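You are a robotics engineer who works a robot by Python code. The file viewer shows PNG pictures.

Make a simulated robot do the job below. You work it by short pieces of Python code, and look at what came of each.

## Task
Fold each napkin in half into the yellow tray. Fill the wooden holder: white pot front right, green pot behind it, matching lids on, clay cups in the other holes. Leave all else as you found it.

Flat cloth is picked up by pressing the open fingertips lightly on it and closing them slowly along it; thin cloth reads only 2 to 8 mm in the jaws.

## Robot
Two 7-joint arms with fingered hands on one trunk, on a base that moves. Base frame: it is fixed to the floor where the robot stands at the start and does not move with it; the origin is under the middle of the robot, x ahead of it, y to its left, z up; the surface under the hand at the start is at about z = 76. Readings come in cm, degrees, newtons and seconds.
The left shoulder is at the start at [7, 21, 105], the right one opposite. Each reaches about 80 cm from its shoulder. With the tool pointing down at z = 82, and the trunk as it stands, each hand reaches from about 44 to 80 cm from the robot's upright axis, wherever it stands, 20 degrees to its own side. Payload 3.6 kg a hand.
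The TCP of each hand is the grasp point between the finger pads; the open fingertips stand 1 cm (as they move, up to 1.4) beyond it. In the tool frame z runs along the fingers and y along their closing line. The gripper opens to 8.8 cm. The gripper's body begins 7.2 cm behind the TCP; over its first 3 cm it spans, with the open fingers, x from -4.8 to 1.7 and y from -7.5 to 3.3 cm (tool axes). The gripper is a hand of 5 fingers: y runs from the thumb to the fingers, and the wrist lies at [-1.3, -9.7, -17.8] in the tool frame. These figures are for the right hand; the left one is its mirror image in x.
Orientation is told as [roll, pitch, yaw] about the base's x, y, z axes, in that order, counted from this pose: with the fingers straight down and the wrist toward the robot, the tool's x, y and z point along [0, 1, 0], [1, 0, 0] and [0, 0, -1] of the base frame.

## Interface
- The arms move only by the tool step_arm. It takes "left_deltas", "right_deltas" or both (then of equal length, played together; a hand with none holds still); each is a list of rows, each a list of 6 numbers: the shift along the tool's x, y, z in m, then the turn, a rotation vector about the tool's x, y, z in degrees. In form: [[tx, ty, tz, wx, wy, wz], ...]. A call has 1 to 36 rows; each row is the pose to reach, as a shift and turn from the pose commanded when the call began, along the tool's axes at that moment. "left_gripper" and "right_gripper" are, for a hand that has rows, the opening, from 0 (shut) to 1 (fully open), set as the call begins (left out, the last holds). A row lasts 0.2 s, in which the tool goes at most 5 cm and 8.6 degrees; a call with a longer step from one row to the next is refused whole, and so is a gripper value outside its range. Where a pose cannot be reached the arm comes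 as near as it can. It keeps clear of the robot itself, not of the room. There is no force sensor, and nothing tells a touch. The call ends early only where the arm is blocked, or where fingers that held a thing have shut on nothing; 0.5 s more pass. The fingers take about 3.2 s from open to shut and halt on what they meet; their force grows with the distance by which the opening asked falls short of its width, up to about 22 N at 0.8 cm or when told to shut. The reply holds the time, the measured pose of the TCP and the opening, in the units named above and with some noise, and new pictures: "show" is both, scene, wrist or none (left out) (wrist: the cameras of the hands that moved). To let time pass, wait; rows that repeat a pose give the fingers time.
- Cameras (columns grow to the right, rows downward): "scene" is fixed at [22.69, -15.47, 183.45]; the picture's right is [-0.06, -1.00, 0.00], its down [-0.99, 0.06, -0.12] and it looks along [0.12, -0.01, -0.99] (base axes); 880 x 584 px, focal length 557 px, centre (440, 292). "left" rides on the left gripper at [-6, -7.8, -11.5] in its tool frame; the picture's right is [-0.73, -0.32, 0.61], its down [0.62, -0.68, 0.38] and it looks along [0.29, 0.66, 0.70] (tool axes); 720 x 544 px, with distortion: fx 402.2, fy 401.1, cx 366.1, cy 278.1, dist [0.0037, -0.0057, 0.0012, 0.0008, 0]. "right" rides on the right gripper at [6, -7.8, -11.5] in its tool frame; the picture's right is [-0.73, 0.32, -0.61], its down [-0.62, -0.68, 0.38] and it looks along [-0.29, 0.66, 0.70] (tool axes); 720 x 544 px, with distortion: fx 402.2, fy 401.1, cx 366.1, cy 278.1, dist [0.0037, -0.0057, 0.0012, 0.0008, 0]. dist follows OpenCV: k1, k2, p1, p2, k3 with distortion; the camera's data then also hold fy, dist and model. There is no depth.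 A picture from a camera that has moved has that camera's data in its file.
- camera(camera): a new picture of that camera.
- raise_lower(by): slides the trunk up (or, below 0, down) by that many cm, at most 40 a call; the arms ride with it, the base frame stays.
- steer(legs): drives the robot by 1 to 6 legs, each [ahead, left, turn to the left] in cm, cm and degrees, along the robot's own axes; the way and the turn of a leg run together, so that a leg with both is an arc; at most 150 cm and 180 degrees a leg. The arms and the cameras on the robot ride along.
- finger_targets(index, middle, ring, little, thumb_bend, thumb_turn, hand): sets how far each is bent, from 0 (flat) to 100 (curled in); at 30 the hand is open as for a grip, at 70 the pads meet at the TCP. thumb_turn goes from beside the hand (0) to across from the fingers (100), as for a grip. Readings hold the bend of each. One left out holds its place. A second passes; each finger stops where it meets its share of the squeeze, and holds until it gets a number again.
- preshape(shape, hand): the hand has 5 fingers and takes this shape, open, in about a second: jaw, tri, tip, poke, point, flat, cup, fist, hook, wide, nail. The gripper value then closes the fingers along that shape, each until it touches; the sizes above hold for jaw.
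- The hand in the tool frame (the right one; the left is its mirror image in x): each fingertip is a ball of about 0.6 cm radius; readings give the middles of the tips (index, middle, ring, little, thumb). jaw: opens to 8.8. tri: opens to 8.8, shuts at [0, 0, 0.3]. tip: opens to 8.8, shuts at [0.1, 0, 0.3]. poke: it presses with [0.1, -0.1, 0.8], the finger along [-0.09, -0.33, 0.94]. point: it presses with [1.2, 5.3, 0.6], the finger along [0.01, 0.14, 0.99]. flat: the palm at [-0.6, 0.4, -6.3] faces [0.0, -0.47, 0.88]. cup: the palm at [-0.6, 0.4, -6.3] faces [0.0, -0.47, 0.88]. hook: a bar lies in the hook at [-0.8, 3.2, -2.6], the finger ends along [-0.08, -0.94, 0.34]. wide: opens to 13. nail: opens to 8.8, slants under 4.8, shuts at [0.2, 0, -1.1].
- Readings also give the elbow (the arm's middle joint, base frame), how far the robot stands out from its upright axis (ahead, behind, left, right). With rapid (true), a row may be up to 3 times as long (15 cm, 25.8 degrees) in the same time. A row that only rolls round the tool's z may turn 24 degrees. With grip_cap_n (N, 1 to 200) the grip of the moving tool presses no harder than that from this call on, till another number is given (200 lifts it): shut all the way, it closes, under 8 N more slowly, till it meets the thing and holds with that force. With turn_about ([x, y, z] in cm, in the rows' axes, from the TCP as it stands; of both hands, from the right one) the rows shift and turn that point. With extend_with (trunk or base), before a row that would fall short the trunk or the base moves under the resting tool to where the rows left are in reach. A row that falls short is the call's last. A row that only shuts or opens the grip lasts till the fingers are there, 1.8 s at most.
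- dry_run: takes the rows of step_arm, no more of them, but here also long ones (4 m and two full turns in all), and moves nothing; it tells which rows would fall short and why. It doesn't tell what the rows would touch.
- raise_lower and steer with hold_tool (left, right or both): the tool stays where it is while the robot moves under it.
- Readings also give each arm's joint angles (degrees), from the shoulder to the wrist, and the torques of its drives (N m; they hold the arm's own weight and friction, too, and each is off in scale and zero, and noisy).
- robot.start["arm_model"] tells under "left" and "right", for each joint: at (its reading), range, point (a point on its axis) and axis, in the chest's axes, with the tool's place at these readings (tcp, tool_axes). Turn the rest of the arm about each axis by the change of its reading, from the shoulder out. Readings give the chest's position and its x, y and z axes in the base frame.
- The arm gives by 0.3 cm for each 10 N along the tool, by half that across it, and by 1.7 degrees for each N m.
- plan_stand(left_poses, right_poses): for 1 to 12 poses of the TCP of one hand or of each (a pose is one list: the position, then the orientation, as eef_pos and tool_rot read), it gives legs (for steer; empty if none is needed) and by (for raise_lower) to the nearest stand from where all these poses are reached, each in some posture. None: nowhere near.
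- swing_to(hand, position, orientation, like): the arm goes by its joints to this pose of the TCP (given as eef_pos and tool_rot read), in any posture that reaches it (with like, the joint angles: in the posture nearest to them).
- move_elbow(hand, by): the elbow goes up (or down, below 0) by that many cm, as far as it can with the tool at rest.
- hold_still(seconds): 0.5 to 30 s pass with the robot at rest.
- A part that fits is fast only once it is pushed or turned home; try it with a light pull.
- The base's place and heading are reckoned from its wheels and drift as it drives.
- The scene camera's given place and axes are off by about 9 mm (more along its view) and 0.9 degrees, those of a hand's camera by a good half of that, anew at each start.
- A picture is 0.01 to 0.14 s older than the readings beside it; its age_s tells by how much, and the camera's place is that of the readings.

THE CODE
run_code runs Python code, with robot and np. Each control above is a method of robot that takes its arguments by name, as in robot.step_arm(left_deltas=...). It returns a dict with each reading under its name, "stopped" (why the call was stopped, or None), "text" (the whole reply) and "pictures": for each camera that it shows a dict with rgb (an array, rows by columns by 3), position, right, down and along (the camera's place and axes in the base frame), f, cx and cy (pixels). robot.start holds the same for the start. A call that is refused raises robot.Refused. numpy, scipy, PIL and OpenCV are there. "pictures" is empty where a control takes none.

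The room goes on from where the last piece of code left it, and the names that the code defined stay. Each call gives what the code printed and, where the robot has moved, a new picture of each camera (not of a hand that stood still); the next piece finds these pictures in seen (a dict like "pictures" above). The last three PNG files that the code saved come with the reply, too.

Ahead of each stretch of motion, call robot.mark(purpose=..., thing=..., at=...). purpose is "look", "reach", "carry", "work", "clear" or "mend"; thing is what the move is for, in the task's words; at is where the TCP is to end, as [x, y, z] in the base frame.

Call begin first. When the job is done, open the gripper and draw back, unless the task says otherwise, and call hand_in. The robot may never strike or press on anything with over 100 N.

Request:
begin()

```text
The code runs in /workdir/runs/start0.
time_s: 0.0
left_eef_pos: [56.47, 12.94, 99.45]
left_tool_rot: [0.0, 0.1, 0.1]
left_grip_width: 8.78
left_shape: jaw
left_bend: [30.0, 30.0, 30.0, 30.0, 30.0, 97.0]
left_fingertips: [[-0.47, 4.87, 0.28], [0.86, 5.03, 0.3], [2.31, 5.05, 0.0], [3.64, 4.78, -1.68], [-0.02, -4.94, 0.12]]
left_joint angles: [123.5, 38.0, -111.1, 102.6, 81.7, -68.0, 66.7]
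left_joint torques: [13.74, -1.15, 5.9, -1.96, -0.42, 0.18, 0.05]
left_elbow: [29.1, 37.8, 118.4]
right_eef_pos: [44.97, -27.94, 91.22]
right_tool_rot: [0.0, 0.1, 0.1]
right_grip_width: 8.78
right_shape: jaw
right_bend: [30.0, 30.0, 30.0, 30.0, 30.0, 97.0]
right_fingertips: [[0.48, 4.81, 0.19], [-0.88, 5.04, 0.25], [-2.37, 5.08, -0.01], [-3.61, 4.74, -1.55], [0.04, -5.0, 0.13]]
right_joint angles: [120.3, 78.6, -113.7, 132.4, 67.5, -69.1, 58.3]
right_joint torques: [7.38, -4.12, 5.95, -0.83, -0.34, 0.28, 0.0]
right_elbow: [15.1, -50.6, 108.4]
trunk travel left (down, up): [-58.6, 35.4]
robot x, y, heading: [0.0, -0.19, -0.0]
stands out: [63.0, 27.0, 45.0, 58.0]
chest position: [0.26, -0.07, 104.99]
chest axes: [[1.0, 0.0, -0.0025], [0.0, 1.0, 0.0007], [0.0025, -0.0007, 1.0]]
at 0 s; pictures: scene, right, left
```

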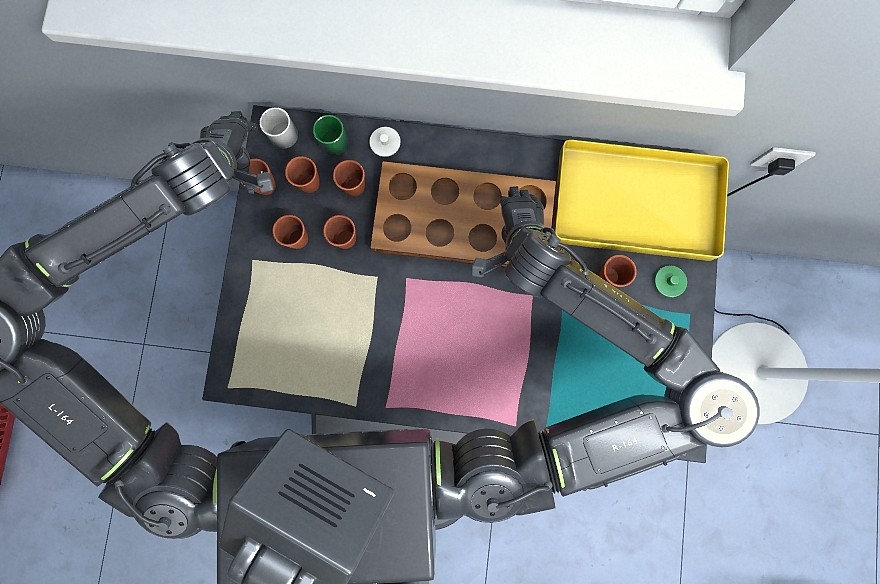

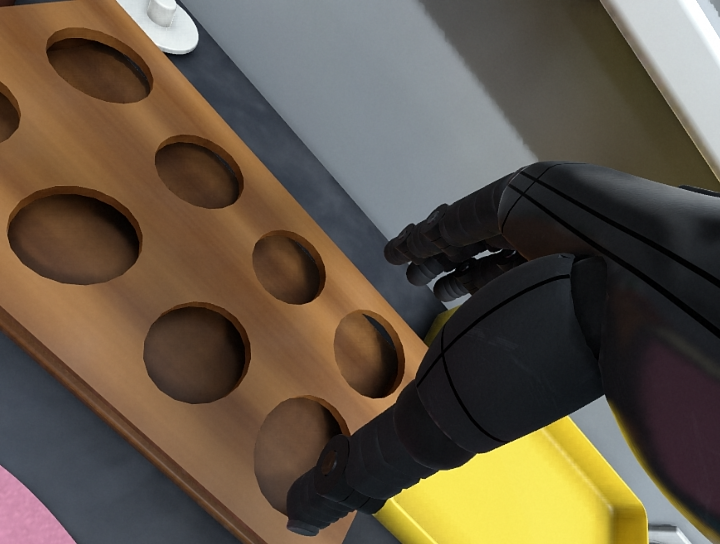

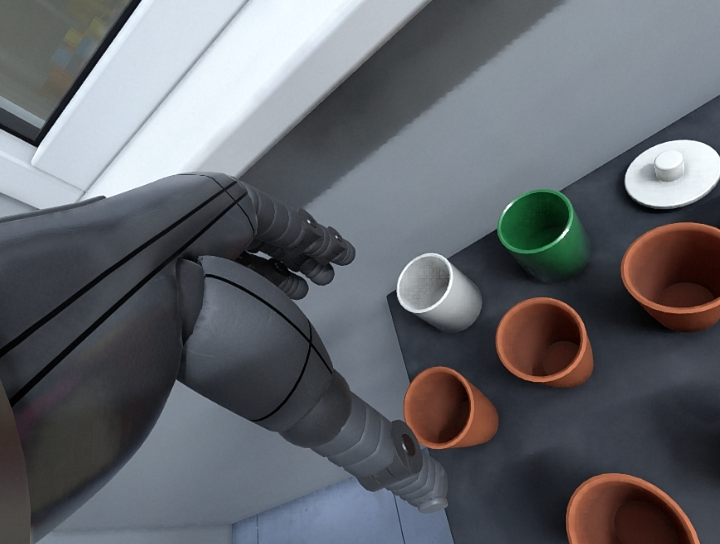

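```python
import numpy as np, cv2, json
from PIL import Image
S=robot.start
print([k for k in S.keys()])
print(S['text'][:3000] if 'text' in S else '')
for k,p in S['pictures'].items():
    print(k,{a:(b if a!='rgb' else b.shape) for a,b in p.items()})
print(json.dumps(S['arm_model'],default=lambda o:np.asarray(o).tolist()))
im=S['pictures']['scene']['rgb']
Image.fromarray(im[90:300,220:480]).resize((1300,1050),Image.BICUBIC).save('a.png')
Image.fromarray(im[120:330,480:760]).resize((1400,1050),Image.BICUBIC).save('b.png')
Image.fromarray(im[230:480,190:740]).resize((1650,750),Image.BICUBIC).save('c.png')
```

```text
['stopped', 'text', 'time_s', 'left_eef_pos', 'left_tool_rot', 'left_grip_width', 'left_shape', 'left_bend', 'left_fingertips', 'left_joint angles', 'left_joint torques', 'left_elbow', 'right_eef_pos', 'right_tool_rot', 'right_grip_width', 'right_shape', 'right_bend', 'right_fingertips', 'right_joint angles', 'right_joint torques', 'right_elbow', 'trunk travel left (down, up)', 'robot x, y, heading', 'stands out', 'chest position', 'chest axes', 'pictures', 'arm_model']
time_s: 0.0
left_eef_pos: [56.47, 12.94, 99.45]
left_tool_rot: [0.0, 0.1, 0.1]
left_grip_width: 8.78
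left_shape: jaw
left_bend: [30.0, 30.0, 30.0, 30.0, 30.0, 97.0]
left_fingertips: [[-0.47, 4.87, 0.28], [0.86, 5.03, 0.3], [2.31, 5.05, 0.0], [3.64, 4.78, -1.68], [-0.02, -4.94, 0.12]]
left_joint angles: [123.5, 38.0, -111.1, 102.6, 81.7, -68.0, 66.7]
left_joint torques: [13.74, -1.15, 5.9, -1.96, -0.42, 0.18, 0.05]
left_elbow: [29.1, 37.8, 118.4]
right_eef_pos: [44.97, -27.94, 91.22]
right_tool_rot: [0.0, 0.1, 0.1]
right_grip_width: 8.78
right_shape: jaw
right_bend: [30.0, 30.0, 30.0, 30.0, 30.0, 97.0]
right_fingertips: [[0.48, 4.81, 0.19], [-0.88, 5.04, 0.25], [-2.37, 5.08, -0.01], [-3.61, 4.74, -1.55], [0.04, -5.0, 0.13]]
right_joint angles: [120.3, 78.6, -113.7, 132.4, 67.5, -69.1, 58.3]
right_joint torques: [7.38, -4.12, 5.95, -0.83, -0.34, 0.28, 0.0]
right_elbow: [15.1, -50.6, 108.4]
trunk travel left (down, up): [-58.6, 35.4]
robot x, y, heading: [0.0, -0.19, -0.0]
stands out: [63.0, 27.0, 45.0, 58.0]
chest position: [0.26, -0.07, 104.99]
chest axes: [[1.0, 0.0, -0.0025], [0.0, 1.0, 0.0007], [0.0025, -0.0007, 1.0]]
scene {'position': array([ 22.69, -15.47, 183.45]), 'right': array([-0.0563, -0.9984,  0.    ]), 'down': array([-0.9913,  0.0559, -0.1191]), 'along': array([ 0.1189, -0.0067, -0.9929]), 'f': 556.7, 'cx': 440.0, 'cy': 292.0, 'age_s': 0.034, 'rgb': (584, 880, 3)}
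right {'position': array([ 37.31, -22.  , 102.78]), 'right': array([ 0.3231, -0.7257,  0.6075]), 'down': array([-0.682 , -0.6236, -0.3822]), 'along': array([ 0.6562, -0.2908, -0.6964]), 'f': 402.2, 'cx': 366.1, 'cy': 278.1, 'fy': 401.1, 'dist': array([ 0.0037, -0.0057,  0.0012,  0.0008,  0.    ]), 'model': 'radial', 'age_s': 0.016, 'rgb': (544, 720, 3)}
left {'position': array([ 48.7 ,   6.85, 110.98]), 'right': array([-0.3247, -0.726 , -0.6063]), 'down': array([-0.6814,  0.6241, -0.3823]), 'along': array([ 0.656 ,  0.289 , -0.6973]), 'f': 402.2, 'cx': 366.1, 'cy': 278.1, 'fy': 401.1, 'dist': array([ 0.0037, -0.0057,  0.0012,  0.0008,  0.    ]), 'model': 'radial', 'age_s': 0.042, 'rgb': (544, 720, 3)}
{"left": {"at": [123.51, 37.99, -111.1, 102.55, 81.74, -68.04, 66.74], "range": [[-66.0, 170.0], [-23.0, 147.0], [-147.0, 147.0], [2.0, 144.0], [-164.0, 164.0], [-81.0, 81.0], [-172.0, 172.0]], "point": [[6.74, 14.3, 0.02], [6.74, 21.1, 0.02], [12.78, 26.76, 4.03], [28.84, 37.85, 13.46], [35.96, 31.2, 14.0], [46.24, 14.33, 12.49], [49.56, 14.33, 8.11]], "axis": [[0.0, -1.0, 0.0007], [-0.5541, 0.0005, 0.8324], [-0.6561, -0.6158, -0.4363], [0.3326, 0.2831, -0.8996], [-0.5187, 0.8516, 0.0763], [-0.7317, -0.3959, -0.5548], [-0.6042, -0.0002, 0.7969]], "slides": [false, false, false, false, false, false, false], "tcp": [55.98, 13.07, -5.26], "tool_axes": [[-0.001, 1.0, -0.0006], [1.0, 0.001, 0.0029], [0.0029, -0.0005, -1.0]]}, "right": {"at": [120.34, 78.55, -113.7, 132.44, 67.52, -69.09, 58.3], "range": [[-66.0, 170.0], [-23.0, 147.0], [-147.0, 147.0], [2.0, 144.0], [-164.0, 164.0], [-81.0, 81.0], [-172.0, 172.0]], "point": [[6.74, -14.17, 0.04], [6.74, -20.96, 0.05], [8.31, -29.98, 0.98], [14.83, -50.5, 3.47], [22.76, -44.83, 4.01], [34.76, -29.08, 4.25], [38.09, -29.08, -0.13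]], "axis": [[0.0, -1.0, 0.0007], [0.5073, -0.0006, -0.8618], [0.171, -0.98, 0.1013], [-0.1251, 0.0804, 0.9889], [0.6058, 0.7956, 0.0119], [0.6782, -0.5241, 0.5151], [0.6049, 0.0, -0.7963]], "slides": [false, false, false, false, false, false, false], "tcp": [44.51, -27.82, -13.5], "tool_axes": [[-0.0013, 1.0, -0.001], [1.0, 0.0013, 0.0038], [0.0038, -0.001, -1.0]]}}
at 0 s; pictures: a.png, b.png, c.png
```

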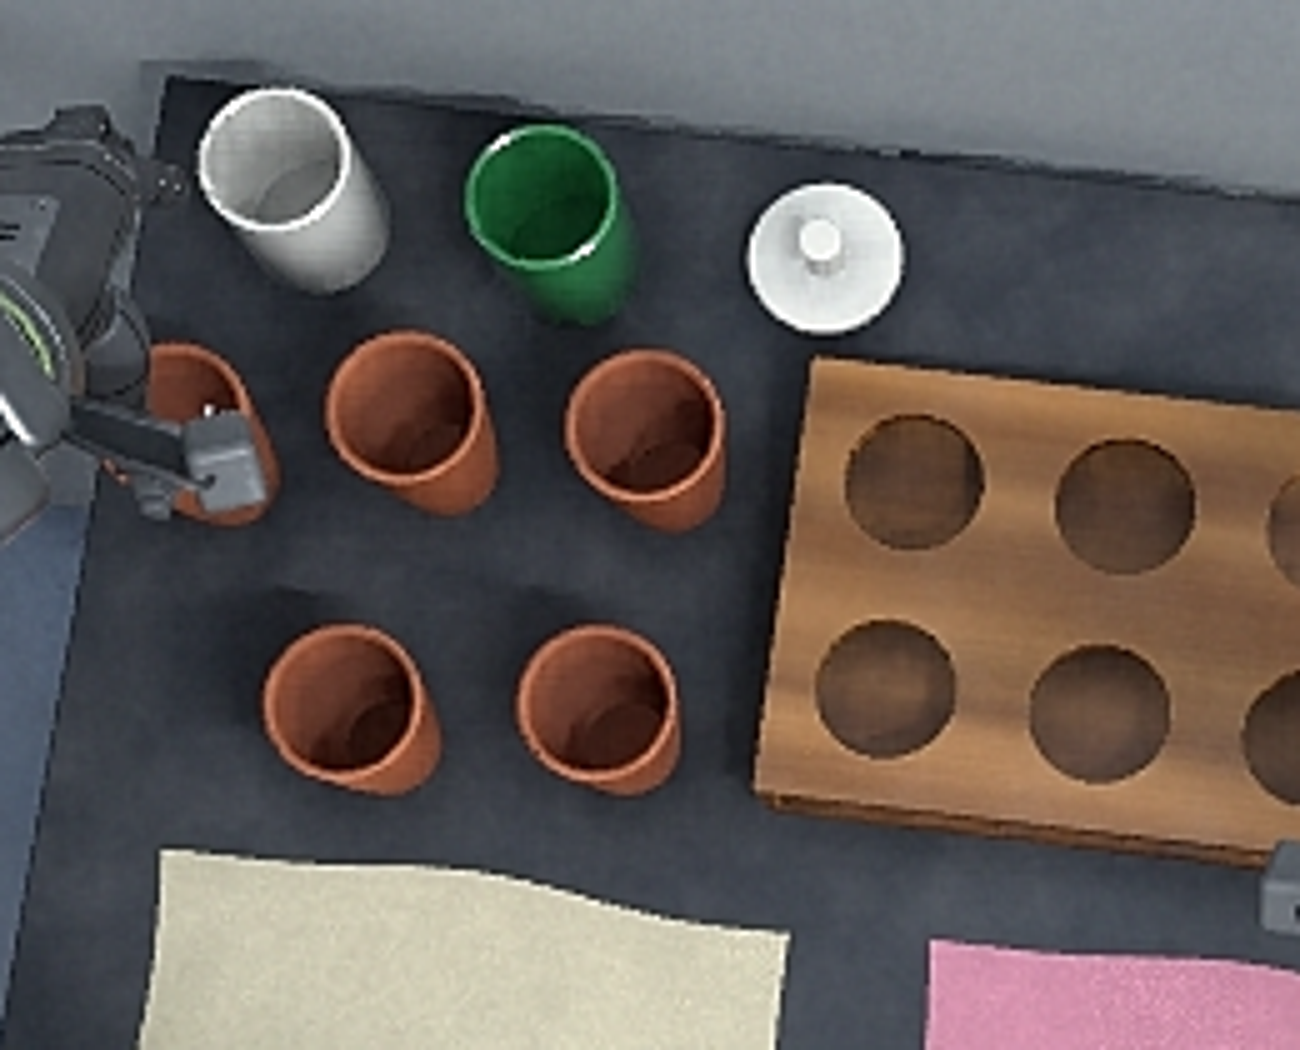

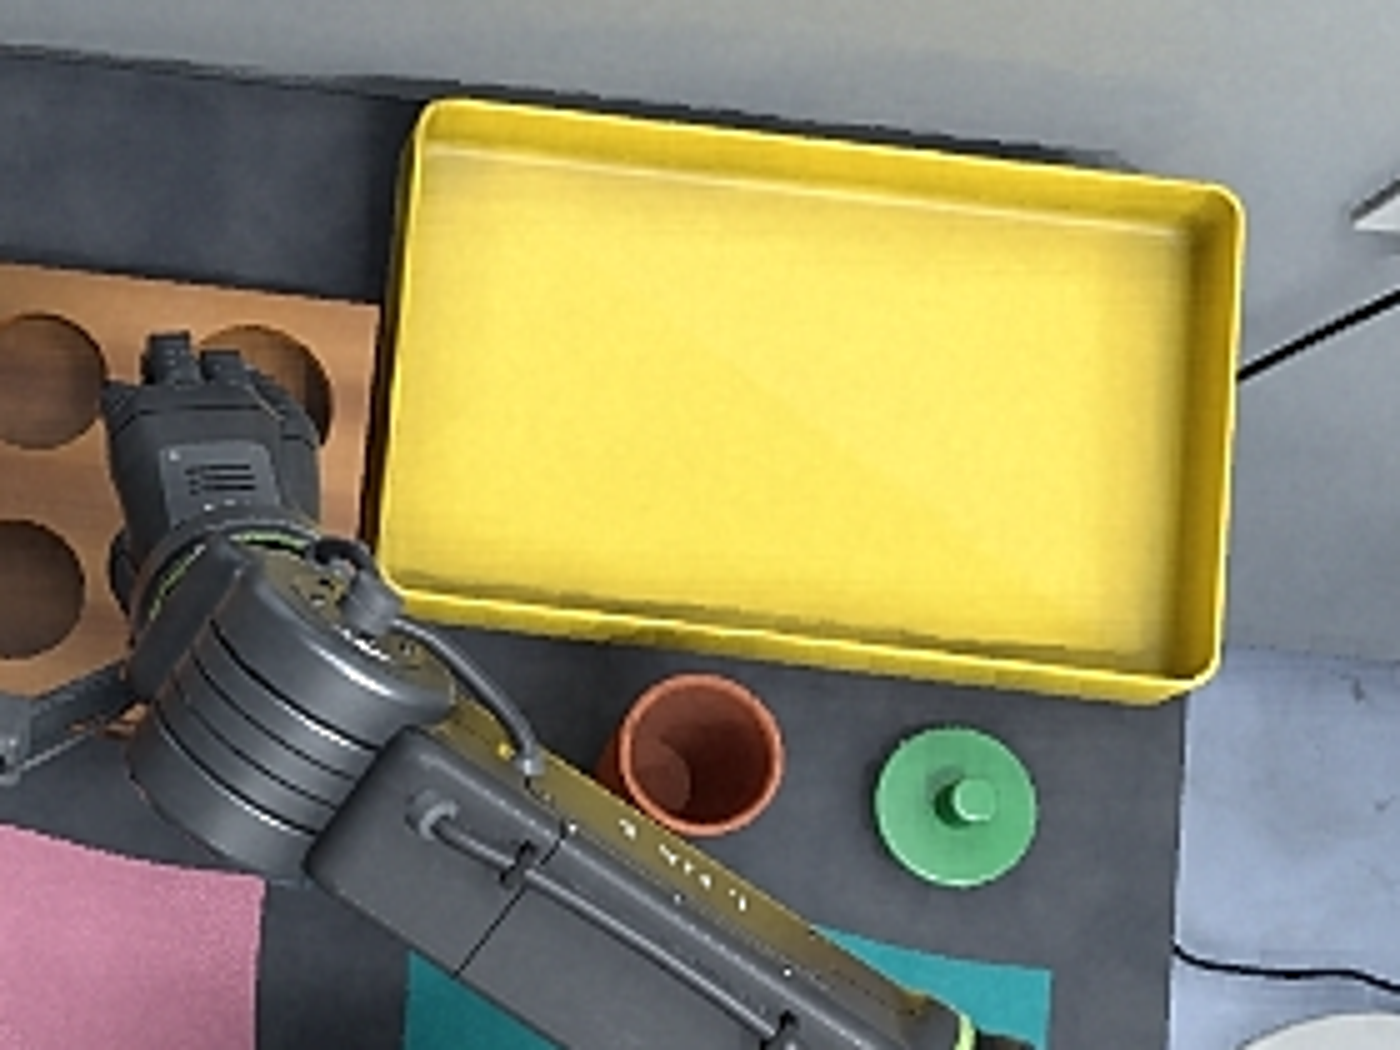

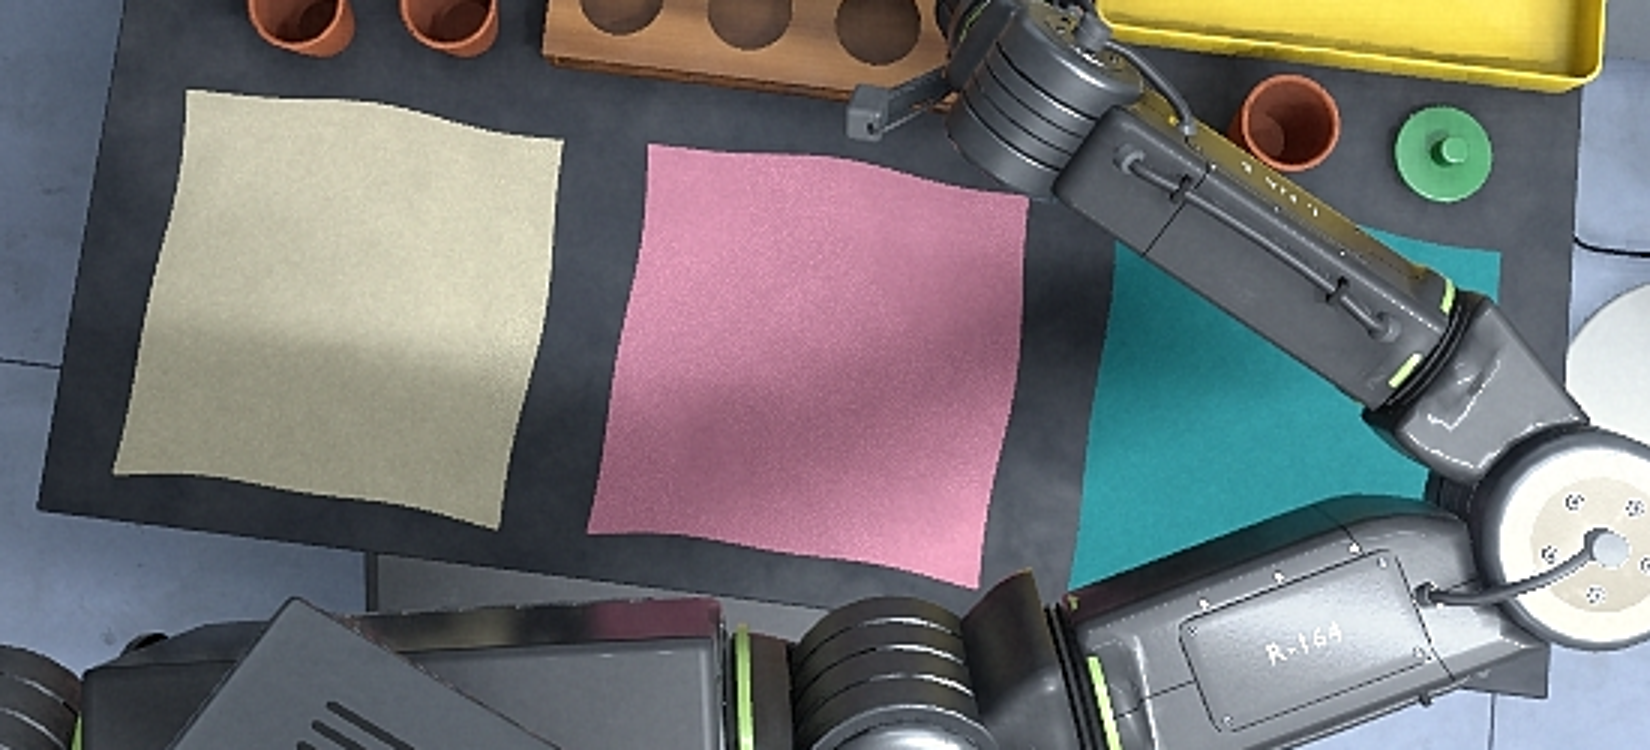

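```python
from scipy.spatial.transform import Rotation as Rot
from scipy.optimize import least_squares
np.set_printoptions(precision=2,suppress=True,linewidth=160)
def ray(p,u,v):
    f=p['f']; fy=p.get('fy',f)
    if 'dist' in p:
        K=np.array([[f,0,p['cx']],[0,fy,p['cy']],[0,0,1]])
        xy=cv2.undistortPoints(np.array([[[u,v]]],float),K,np.array(p['dist'],float))[0,0]
    else: xy=np.array([(u-p['cx'])/f,(v-p['cy'])/fy])
    d=xy[0]*np.array(p['right'])+xy[1]*np.array(p['down'])+np.array(p['along'])
    return np.array(p['position'],float),d/np.linalg.norm(d)
def hit(p,u,v,z=76):
    o,d=ray(p,u,v); return o+d*(z-o[2])/d[2]
def proj(p,X):
    X=np.atleast_2d(np.array(X,float))-np.array(p['position'])
    x=X@np.array(p['right']);y=X@np.array(p['down']);z=X@np.array(p['along'])
    x=x/z;y=y/z
    if 'dist' in p:
        k1,k2,p1,p2,k3=p['dist'];r2=x*x+y*y;c=1+k1*r2+k2*r2*r2
        x,y=x*c+2*p1*x*y+p2*(r2+2*x*x),y*c+p1*(r2+2*y*y)+2*p2*x*y
    return np.stack([p['cx']+p['f']*x,p['cy']+p.get('fy',p['f'])*y],1)
def tri(obs):
    A=np.zeros((3,3));b=np.zeros(3)
    for p,u,v in obs:
        o,d=ray(p,u,v);M=np.eye(3)-np.outer(d,d);A+=M;b+=M@o
    X=np.linalg.solve(A,b)
    return X,[np.linalg.norm(np.cross(X-ray(p,u,v)[0],ray(p,u,v)[1])) for p,u,v in obs]
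P0=S['pictures'];sc=P0['scene']
for n,pts in dict(table=[(253,105),(203,400),(706,462),(717,258)],cream=[(252.3,260),(377.7,277),(356.5,406),(228,388)],pink=[(406.3,278),(532.7,296),(516,426),(386,407)],teal=[(690,314),(562,310),(546,426)],tray=[(565,140),(729,157),(724,259),(555,238)],holder=[(383,161.5),(556,181.5),(371,248.5)]).items():
    z={'tray':80,'holder':80}.get(n,76)
    print(n,[hit(sc,u,v,z) for u,v in pts])
L=P0['left'];R_=P0['right']
print('white rim',tri([(sc,275,121.5),(L,424,283)]))
print('green rim',tri([(sc,328.5,129.5),(L,536,221)]))
print('cup rim',tri([(sc,301,171.5),(L,541,340)]))
print('white lid knob',tri([(sc,384,138),(L,668,160)]))
print('holes',tri([(sc,403,186.5),(R_,100,66)]),tri([(sc,445,191.5),(R_,199,172)]),tri([(sc,440,232.7),(R_,75,235)]),tri([(sc,483,237.5),(R_,197,353)]))
print('table corner',tri([(sc,253,105),(L,387,293)]))
```

```text
table [array([75.78, 19.47, 76.  ]), array([17.46, 29.92, 76.  ]), array([  0.69, -64.19,  76.  ]), array([ 39.2 , -70.73,  76.  ])]
cream [array([43.92, 20.13, 76.  ]), array([39.18, -4.23, 76.  ]), array([14.7 ,  0.85, 76.  ]), array([19.45, 25.15, 76.  ])]
pink [array([38.67, -9.79, 76.  ]), array([ 33.76, -34.13,  76.  ]), array([  9.29, -29.1 ,  76.  ]), array([14.2 , -4.73, 76.  ])]
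teal [array([ 28.55, -64.25,  76.  ]), array([ 30.72, -39.58,  76.  ]), array([  8.97, -34.75,  76.  ])]
tray [array([ 63.29, -41.98,  80.  ]), array([ 58.11, -73.26,  80.  ]), array([ 38.32, -69.97,  80.  ]), array([ 44.13, -38.49,  80.  ])]
holder [array([60.97, -6.63, 80.  ]), array([ 55.13, -39.57,  80.  ]), array([44.08, -3.62, 80.  ])]
white rim (array([67.43, 12.54, 86.21]), [np.float64(0.33563003086848137), np.float64(0.3356300308684893)])
green rim (array([66.88,  3.33, 83.65]), [np.float64(0.5585718120388188), np.float64(0.5585718120388223)])
cup rim (array([59.32,  8.62, 83.13]), [np.float64(0.5622538363874388), np.float64(0.5622538363874229)])
white lid knob (array([66.76, -6.73, 79.1 ]), [np.float64(0.6977317519315946), np.float64(0.6977317519315988)])
holes (array([ 54.88, -10.47,  83.08]), [np.float64(0.10204189685162533), np.float64(0.1020418968516378)]) (array([ 53.22, -18.06,  83.61]), [np.float64(0.05855778432949778), np.float64(0.05855778432950022)]) (array([ 45.5 , -16.84,  84.41]), [np.float64(0.1496797299938803), np.float64(0.14967972999387166)]) (array([ 43.67, -23.98,  86.22]), [np.float64(0.3329680659380384), np.float64(0.3329680659380215)])
table corner (array([73.07, 17.72, 81.48]), [np.float64(0.026446590927074347), np.float64(0.02644659092706398)])
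at 0 s; pictures: none, as the robot has not moved
```

```python
def snap(cam,n=4):
    ims=[];ps=[]
    for i in range(n):
        r=robot.camera(camera=cam);p=r['pictures'][cam];ims.append(p['rgb'].astype(float));ps.append(p)
    p=dict(ps[-1]);p['rgb']=np.clip(np.mean(ims,0)+.5,0,255).astype(np.uint8)
    for k in('position','right','down','along'): p[k]=np.mean([q[k] for q in ps],0)
    p['cam']=cam;p['sd']=np.std([q['position'] for q in ps],0)
    return p,r
A0={}
for c in('scene','left','right'):
    A0[c],r=snap(c,6);print(c,A0[c]['position'],A0[c]['sd'],r.get('time_s'))
print(r['text'])
def crop(p,box,s,name,grid=True,gamma=1.0,pts=None):
    x0,y0,x1,y1=box
    im=p['rgb'] if isinstance(p,dict) else p
    a=(255*(im[y0:y1,x0:x1]/255.)**gamma).astype(np.uint8)
    a=cv2.resize(a,None,fx=s,fy=s,interpolation=cv2.INTER_CUBIC)
    if grid:
        st=10 if s>=6 else 20 if s>=3 else 50
        for x in range((x0//st+1)*st,x1,st):
            X=int((x-x0+.5)*s);cv2.line(a,(X,0),(X,8),(255,255,0),1);cv2.putText(a,str(x),(X-12,20),0,.4,(255,255,0),1)
        for y in range((y0//st+1)*st,y1,st):
            Y=int((y-y0+.5)*s);cv2.line(a,(0,Y),(8,Y),(255,255,0),1);cv2.putText(a,str(y),(10,Y+4),0,.4,(255,255,0),1)
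    if pts is not None:
        for u,v in pts: cv2.circle(a,(int(round((u-x0+.5)*s)),int(round((v-y0+.5)*s))),1,(255,0,255),-1)
    Image.fromarray(a).save(name)
crop(A0['left'],(0,0,720,544),2,'a.png',gamma=.7)
crop(A0['right'],(0,0,720,544),2,'b.png',gamma=.7)
crop(A0['scene'],(0,0,880,584),2,'c.png',gamma=.8)
```

```text
scene [ 22.69 -15.47 183.45] [0. 0. 0.] None
left [ 48.7    6.85 110.98] [0. 0. 0.] None
right [ 37.31 -22.   102.78] [0. 0. 0.] None
taken
at 0 s; pictures: a.png, b.png, c.png
```

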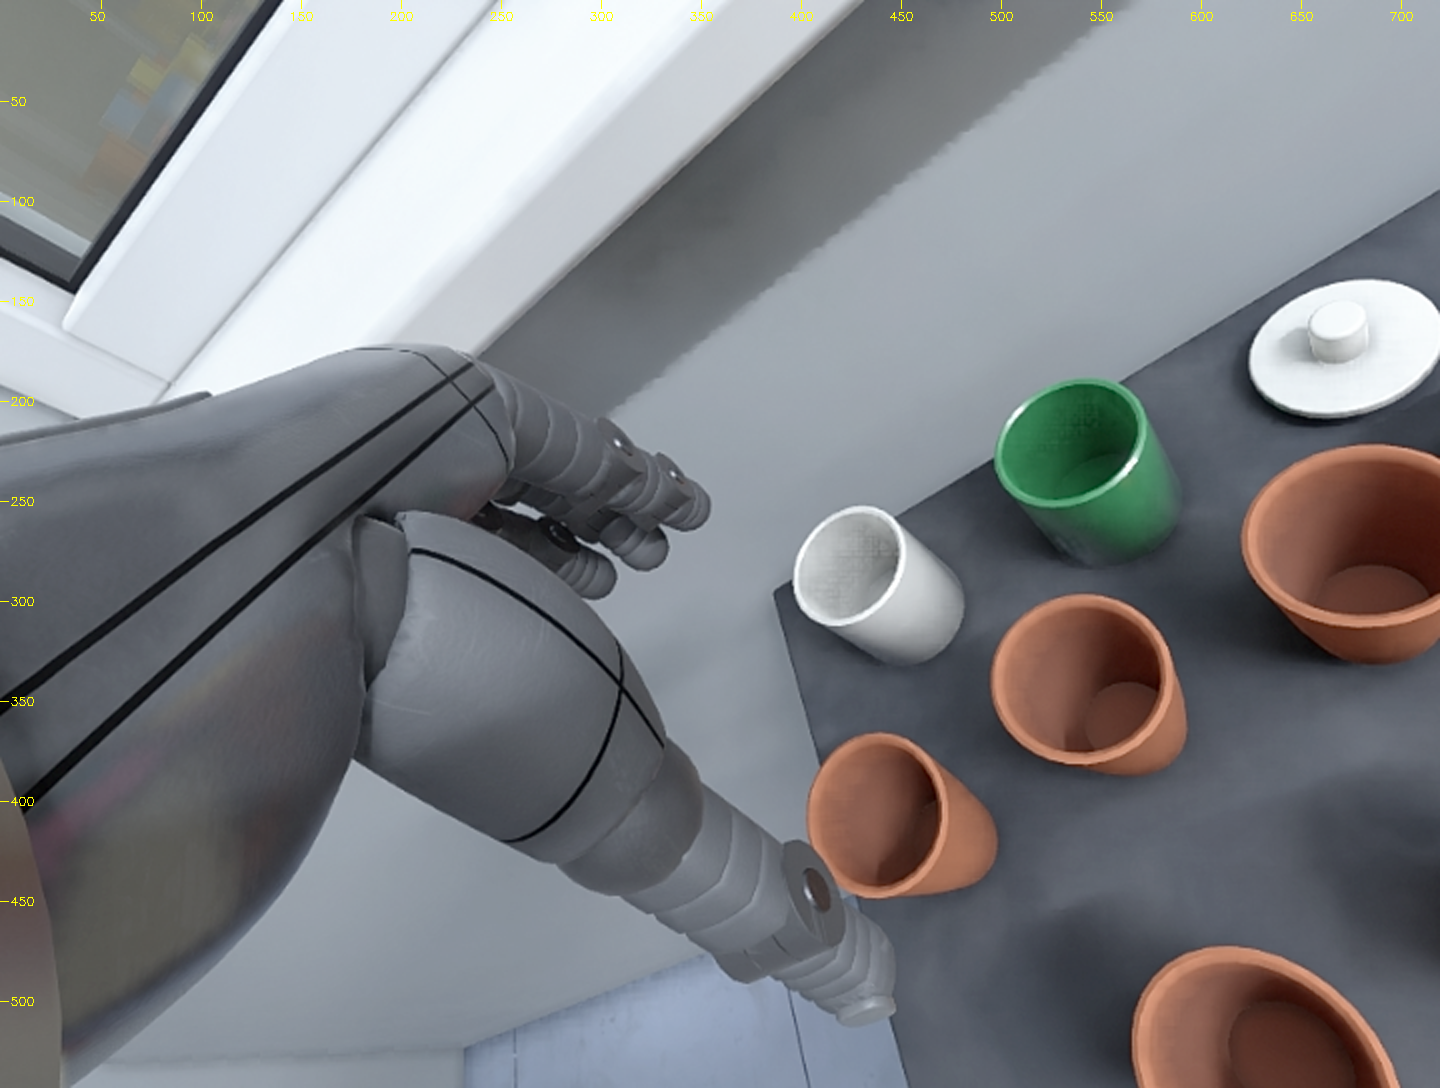

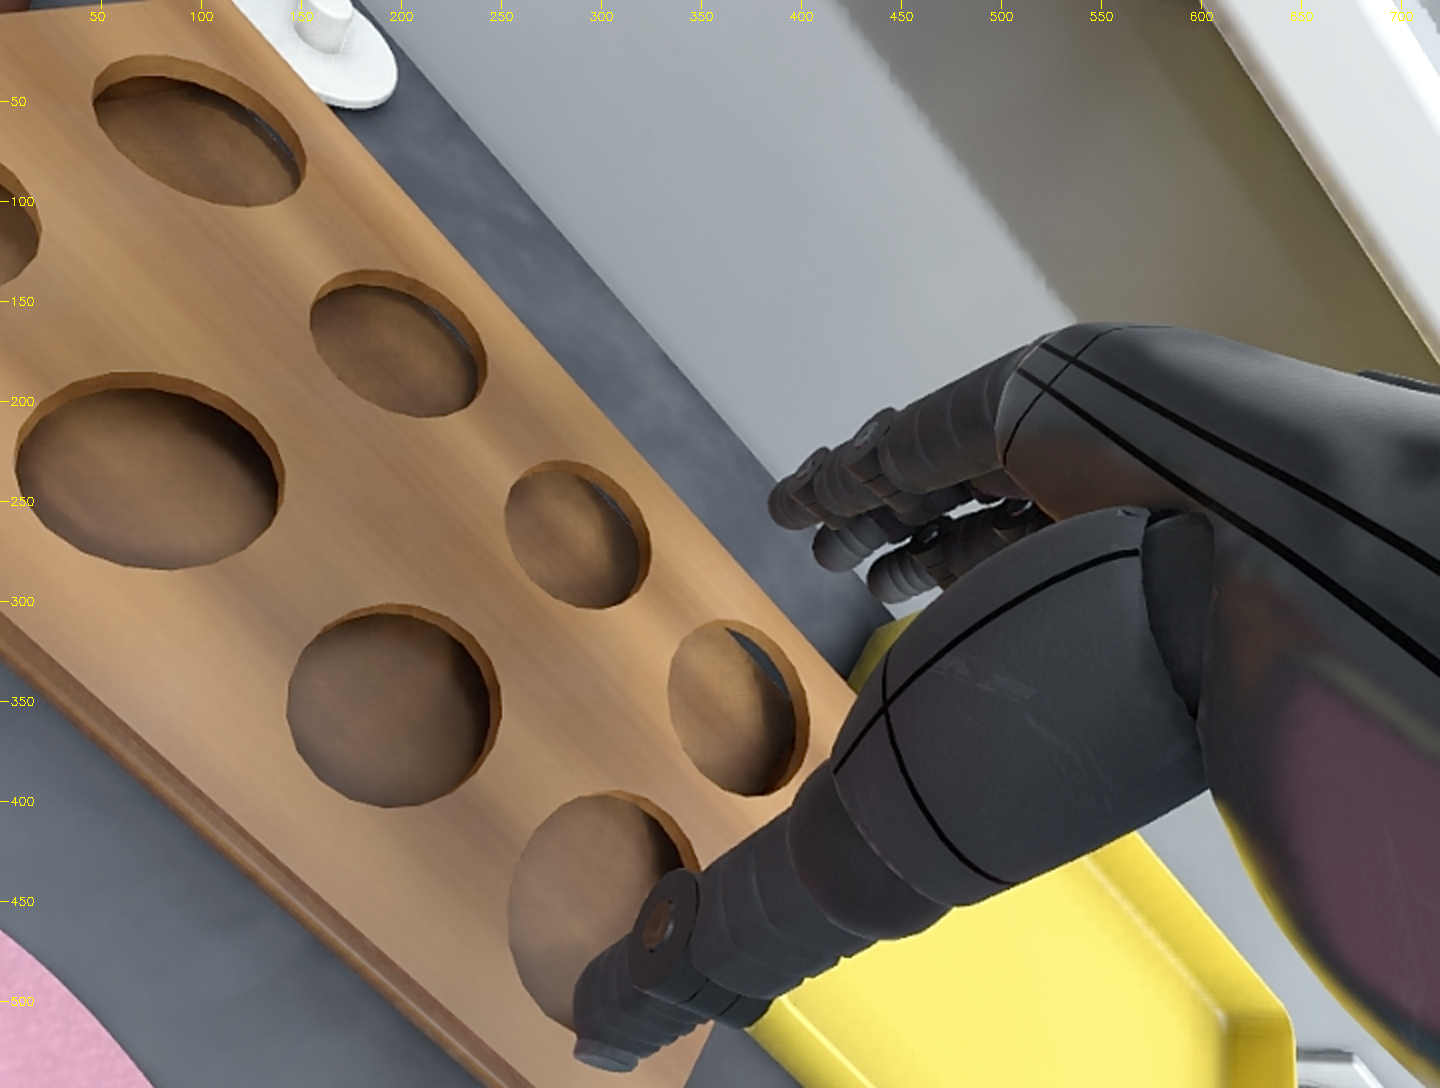

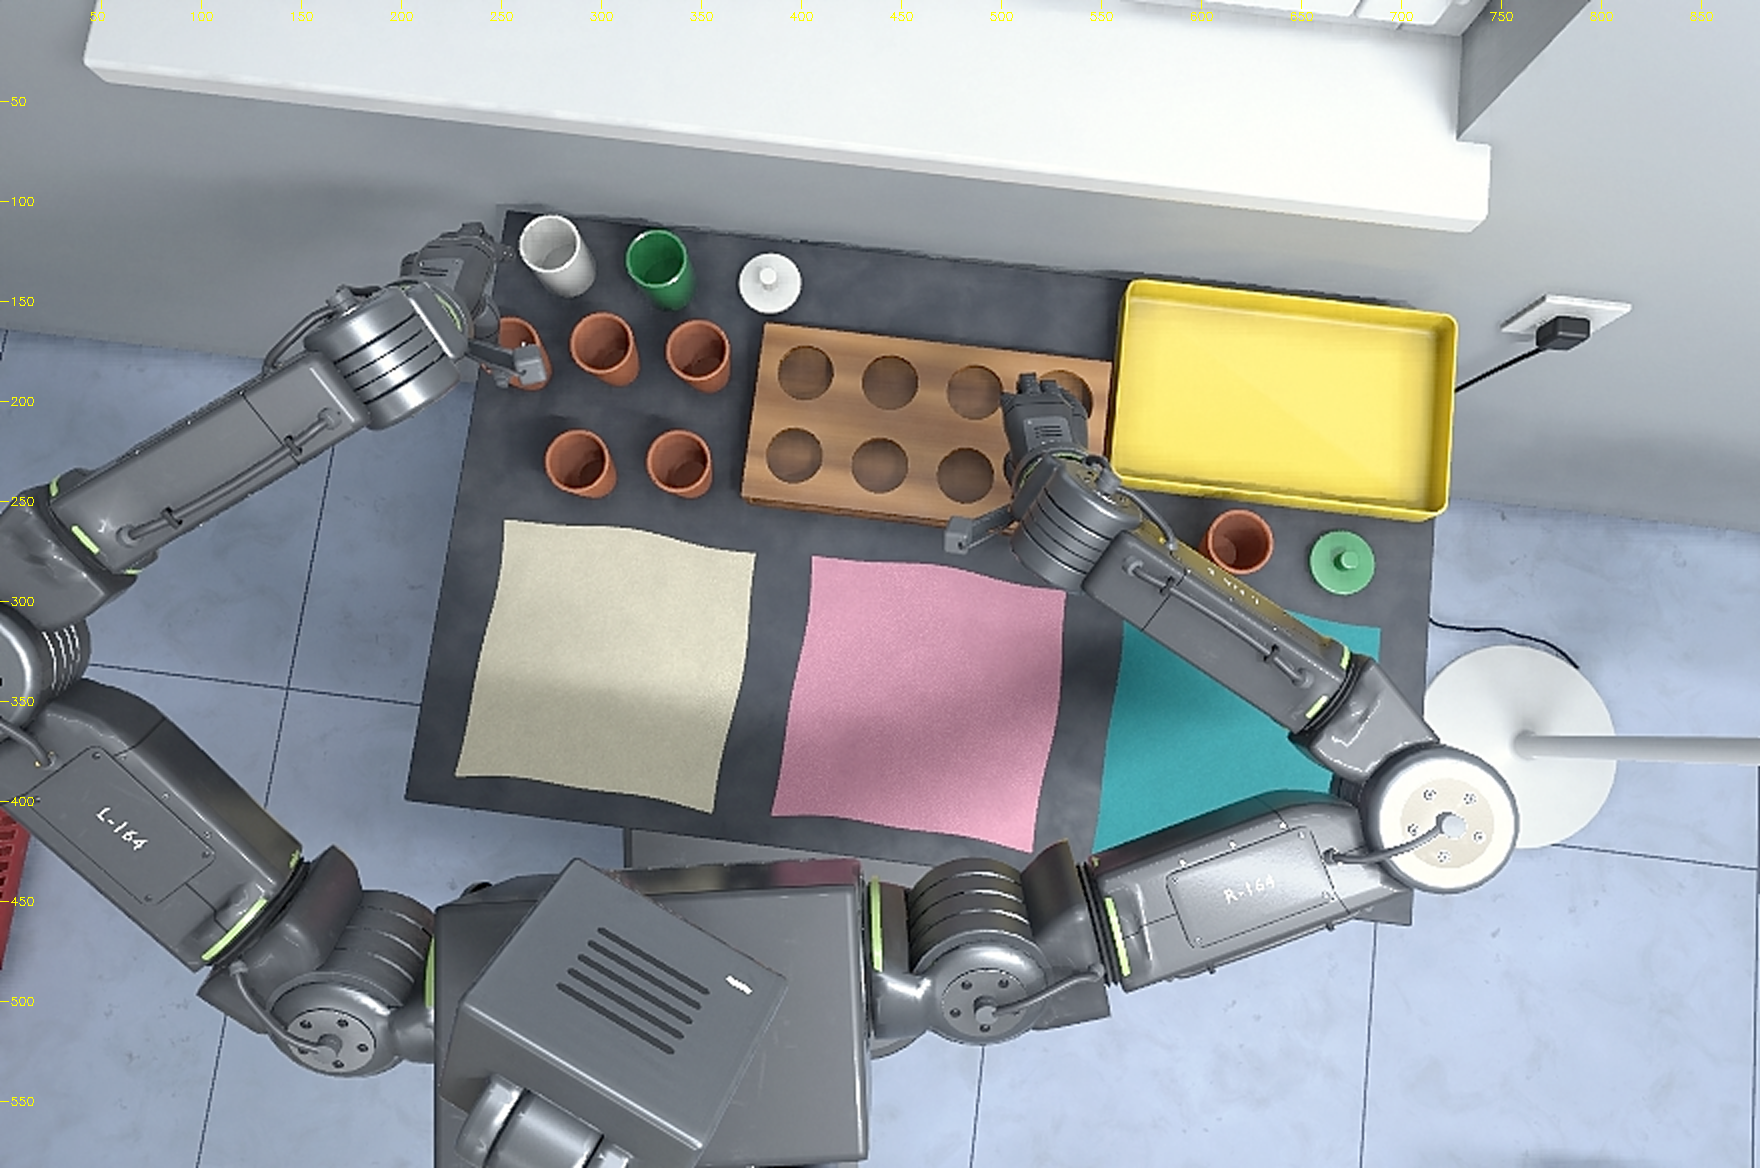

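```python
from scipy.ndimage import map_coordinates, gaussian_filter
def snap_pts(p,pts,nrm,w=2.5,sig=.6,pol=0,minr=4):
    im=gaussian_filter(p['rgb'].astype(float),(sig,sig,0));H,W=im.shape[:2]
    out=[];ts=np.arange(-w,w+.01,.1)
    for q,n in zip(pts,nrm):
        if not(3<q[0]<W-4 and 3<q[1]<H-4): continue
        def smp(t):
            X=q[None]+t[:,None]*n[None]
            return np.stack([map_coordinates(im[...,c],[X[:,1],X[:,0]],order=3,prefilter=False,mode='nearest') for c in range(3)],1)
        d=smp(ts+.5)-smp(ts-.5)
        g=np.linalg.norm(d,axis=1) if pol==0 else pol*d.sum(1)/1.73
        i=np.argmax(g)
        if 0<i<len(ts)-1 and g[i]>minr: out.append(q+ts[i]*n)
    return np.array(out)
def ell_pts(e,n=60):
    (cx,cy),(a,b),ang=e;t=np.linspace(0,2*np.pi,n,endpoint=False);c,s=np.cos(np.radians(ang)),np.sin(np.radians(ang))
    Rm=np.array([[c,-s],[s,c]]);P=np.stack([a/2*np.cos(t),b/2*np.sin(t)],1)@Rm.T+[cx,cy]
    N=np.stack([np.cos(t)/a,np.sin(t)/b],1)@Rm.T
    return P,N/np.linalg.norm(N,axis=1)[:,None]
def trace_ell(p,init,w=2.5,pol=0,keep=None):
    init=np.array(init,np.float32)
    e=cv2.fitEllipse(init) if init.ndim==2 else ((init[0],init[1]),(2*init[2],2*init[2]),0)
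    for it,ww in enumerate((w,min(w,1.5),1.0)):
        P,N=ell_pts(e)
        if keep is not None: m=np.array([keep(*q) for q in P]);P,N=P[m],N[m]
        Q=snap_pts(p,P,N,ww,pol=pol)
        e=cv2.fitEllipse(Q.astype(np.float32))
    return Q,e
def trace_line(p,a,b,w=2.5,n=25,pol=0):
    a=np.array(a,float);b=np.array(b,float);d=(b-a)/np.linalg.norm(b-a);nn=np.array([-d[1],d[0]])
    P=a+(b-a)*np.linspace(0,1,n)[:,None]
    return snap_pts(p,P,np.tile(nn,(n,1)),w,pol=pol)
E={}
s=A0['scene'];l=A0['left'];r_=A0['right']
for n,c in dict(hB0=(402.5,186,13.7),hB1=(444.5,191,13.7),hB2=(487,196,13.7),hF0=(396.7,227.4,13.8),hF1=(439.6,232.3,13.8),hF2=(482.5,237.4,13.8)).items():
    E['s',n]=trace_ell(s,c,2,pol=1,keep=(lambda u,v:u<497))
for n,c in dict(white=(274.7,121.3,14.8),green=(328,129,15),c1=(300.7,171.3,15.6),c2=(348.7,174.8,15.6),c3=(288.3,230.5,15.8),c4=(339,230.5,15.8),c5=(620.3,270.3,16),wlid=(384.8,141.2,15.2),glid=(671,281,15.8)).items():
    E['s',n]=trace_ell(s,c,1.5,pol=-1)
h=lambda L:[(x/2-.25,y/2-.25) for x,y in L]
for n,c in dict(hB0=[(92,100),(145,55),(240,82),(306,170),(250,206),(150,175)],hB1=[(310,320),(372,268),(450,300),(487,365),(425,417),(340,378)],hB2=[(505,515),(560,460),(628,490),(651,550),(592,609),(525,570)],hB3=[(668,690),(725,619),(790,665),(809,730),(752,797),(685,750)],hF1=[(15,460),(135,371),(245,410),(285,490),(165,570),(50,525)],hF2=[(287,705),(395,603),(475,635),(502,705),(395,807),(315,775)]).items():
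    E['r',n]=trace_ell(r_,h(c),3,pol=1)
for n,c in dict(white=[(793,580),(820,525),(862,506),(906,548),(880,607),(832,627)],green=[(995,460),(1030,400),(1090,378),(1148,430),(1115,490),(1055,512)],c0=[(807,820),(830,760),(880,733),(948,810),(925,872),(878,897)],c1=[(991,680),(1025,615),(1085,594),(1173,680),(1145,745),(1080,765)],c2=[(1242,540),(1290,470),(1380,445),(1439,457),(1350,628),(1275,600),(1439,615)],wlid=[(1249,365),(1295,303),(1370,279),(1435,310),(1400,395),(1320,417)]).items():
    E['l',n]=trace_ell(l,h(c),2.5,pol=-1)
for k,v in E.items(): print(k,np.round(v[1][0],1),np.round(v[1][1],1),len(v[0]))
al=lambda c:np.vstack([v[0] for k,v in E.items() if k[0]==c])
crop(s,(240,90,520,270),5,'a.png',pts=al('s'))
crop(l,(380,120,720,470),4,'b.png',pts=al('l'))
crop(r_,(0,0,440,430),3,'c.png',pts=al('r'))
```

```text
('s', 'hB0') [402.3 186. ] [27.3 28.1] 60
('s', 'hB1') [444.6 190.8] [27.4 28.3] 60
('s', 'hB2') [487.  195.7] [27.5 28.3] 45
('s', 'hF0') [396.7 227.3] [27.7 28.4] 60
('s', 'hF1') [439.4 232.3] [27.8 28.6] 60
('s', 'hF2') [482.3 237.4] [27.9 28.6] 60
('s', 'white') [274.5 121.6] [29.  30.9] 60
('s', 'green') [327.8 129. ] [29.1 30.9] 60
('s', 'c1') [300.5 171.2] [30.3 31.9] 60
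('s', 'c2') [348.5 174.8] [30.4 31.9] 60
('s', 'c3') [288.3 230.2] [31.1 32.4] 58
('s', 'c4') [339.  230.3] [31.2 32.1] 60
('s', 'c5') [619.9 270.4] [31.6 33.3] 60
('s', 'wlid') [384.6 141.1] [29.8 30.8] 60
('s', 'glid') [670.8 280.9] [30.9 32.7] 60
('r', 'hB0') [99.1 65. ] [ 63.4 115.3] 60
('r', 'hB1') [198.8 171.3] [65.3 95.6] 60
('r', 'hB2') [288.5 266.9] [64.7 82.2] 60
('r', 'hB3') [368.9 353.6] [67.8 91.6] 60
('r', 'hF1') [ 74.2 235. ] [ 98.  136.5] 60
('r', 'hF2') [196.6 352.4] [102.1 107.6] 60
('l', 'white') [424.4 282.5] [50.6 64.9] 60
('l', 'green') [535.1 220.8] [59.6 79.8] 49
('l', 'c0') [438.8 407.3] [69.5 82.7] 56
('l', 'c1') [540.8 339.3] [84.6 90.9] 59
('l', 'c2') [683.8 267.6] [ 91.  125.9] 36
('l', 'wlid') [673.  172.8] [63.9 99.3] 46
at 0 s; pictures: a.png, b.png, c.png
```

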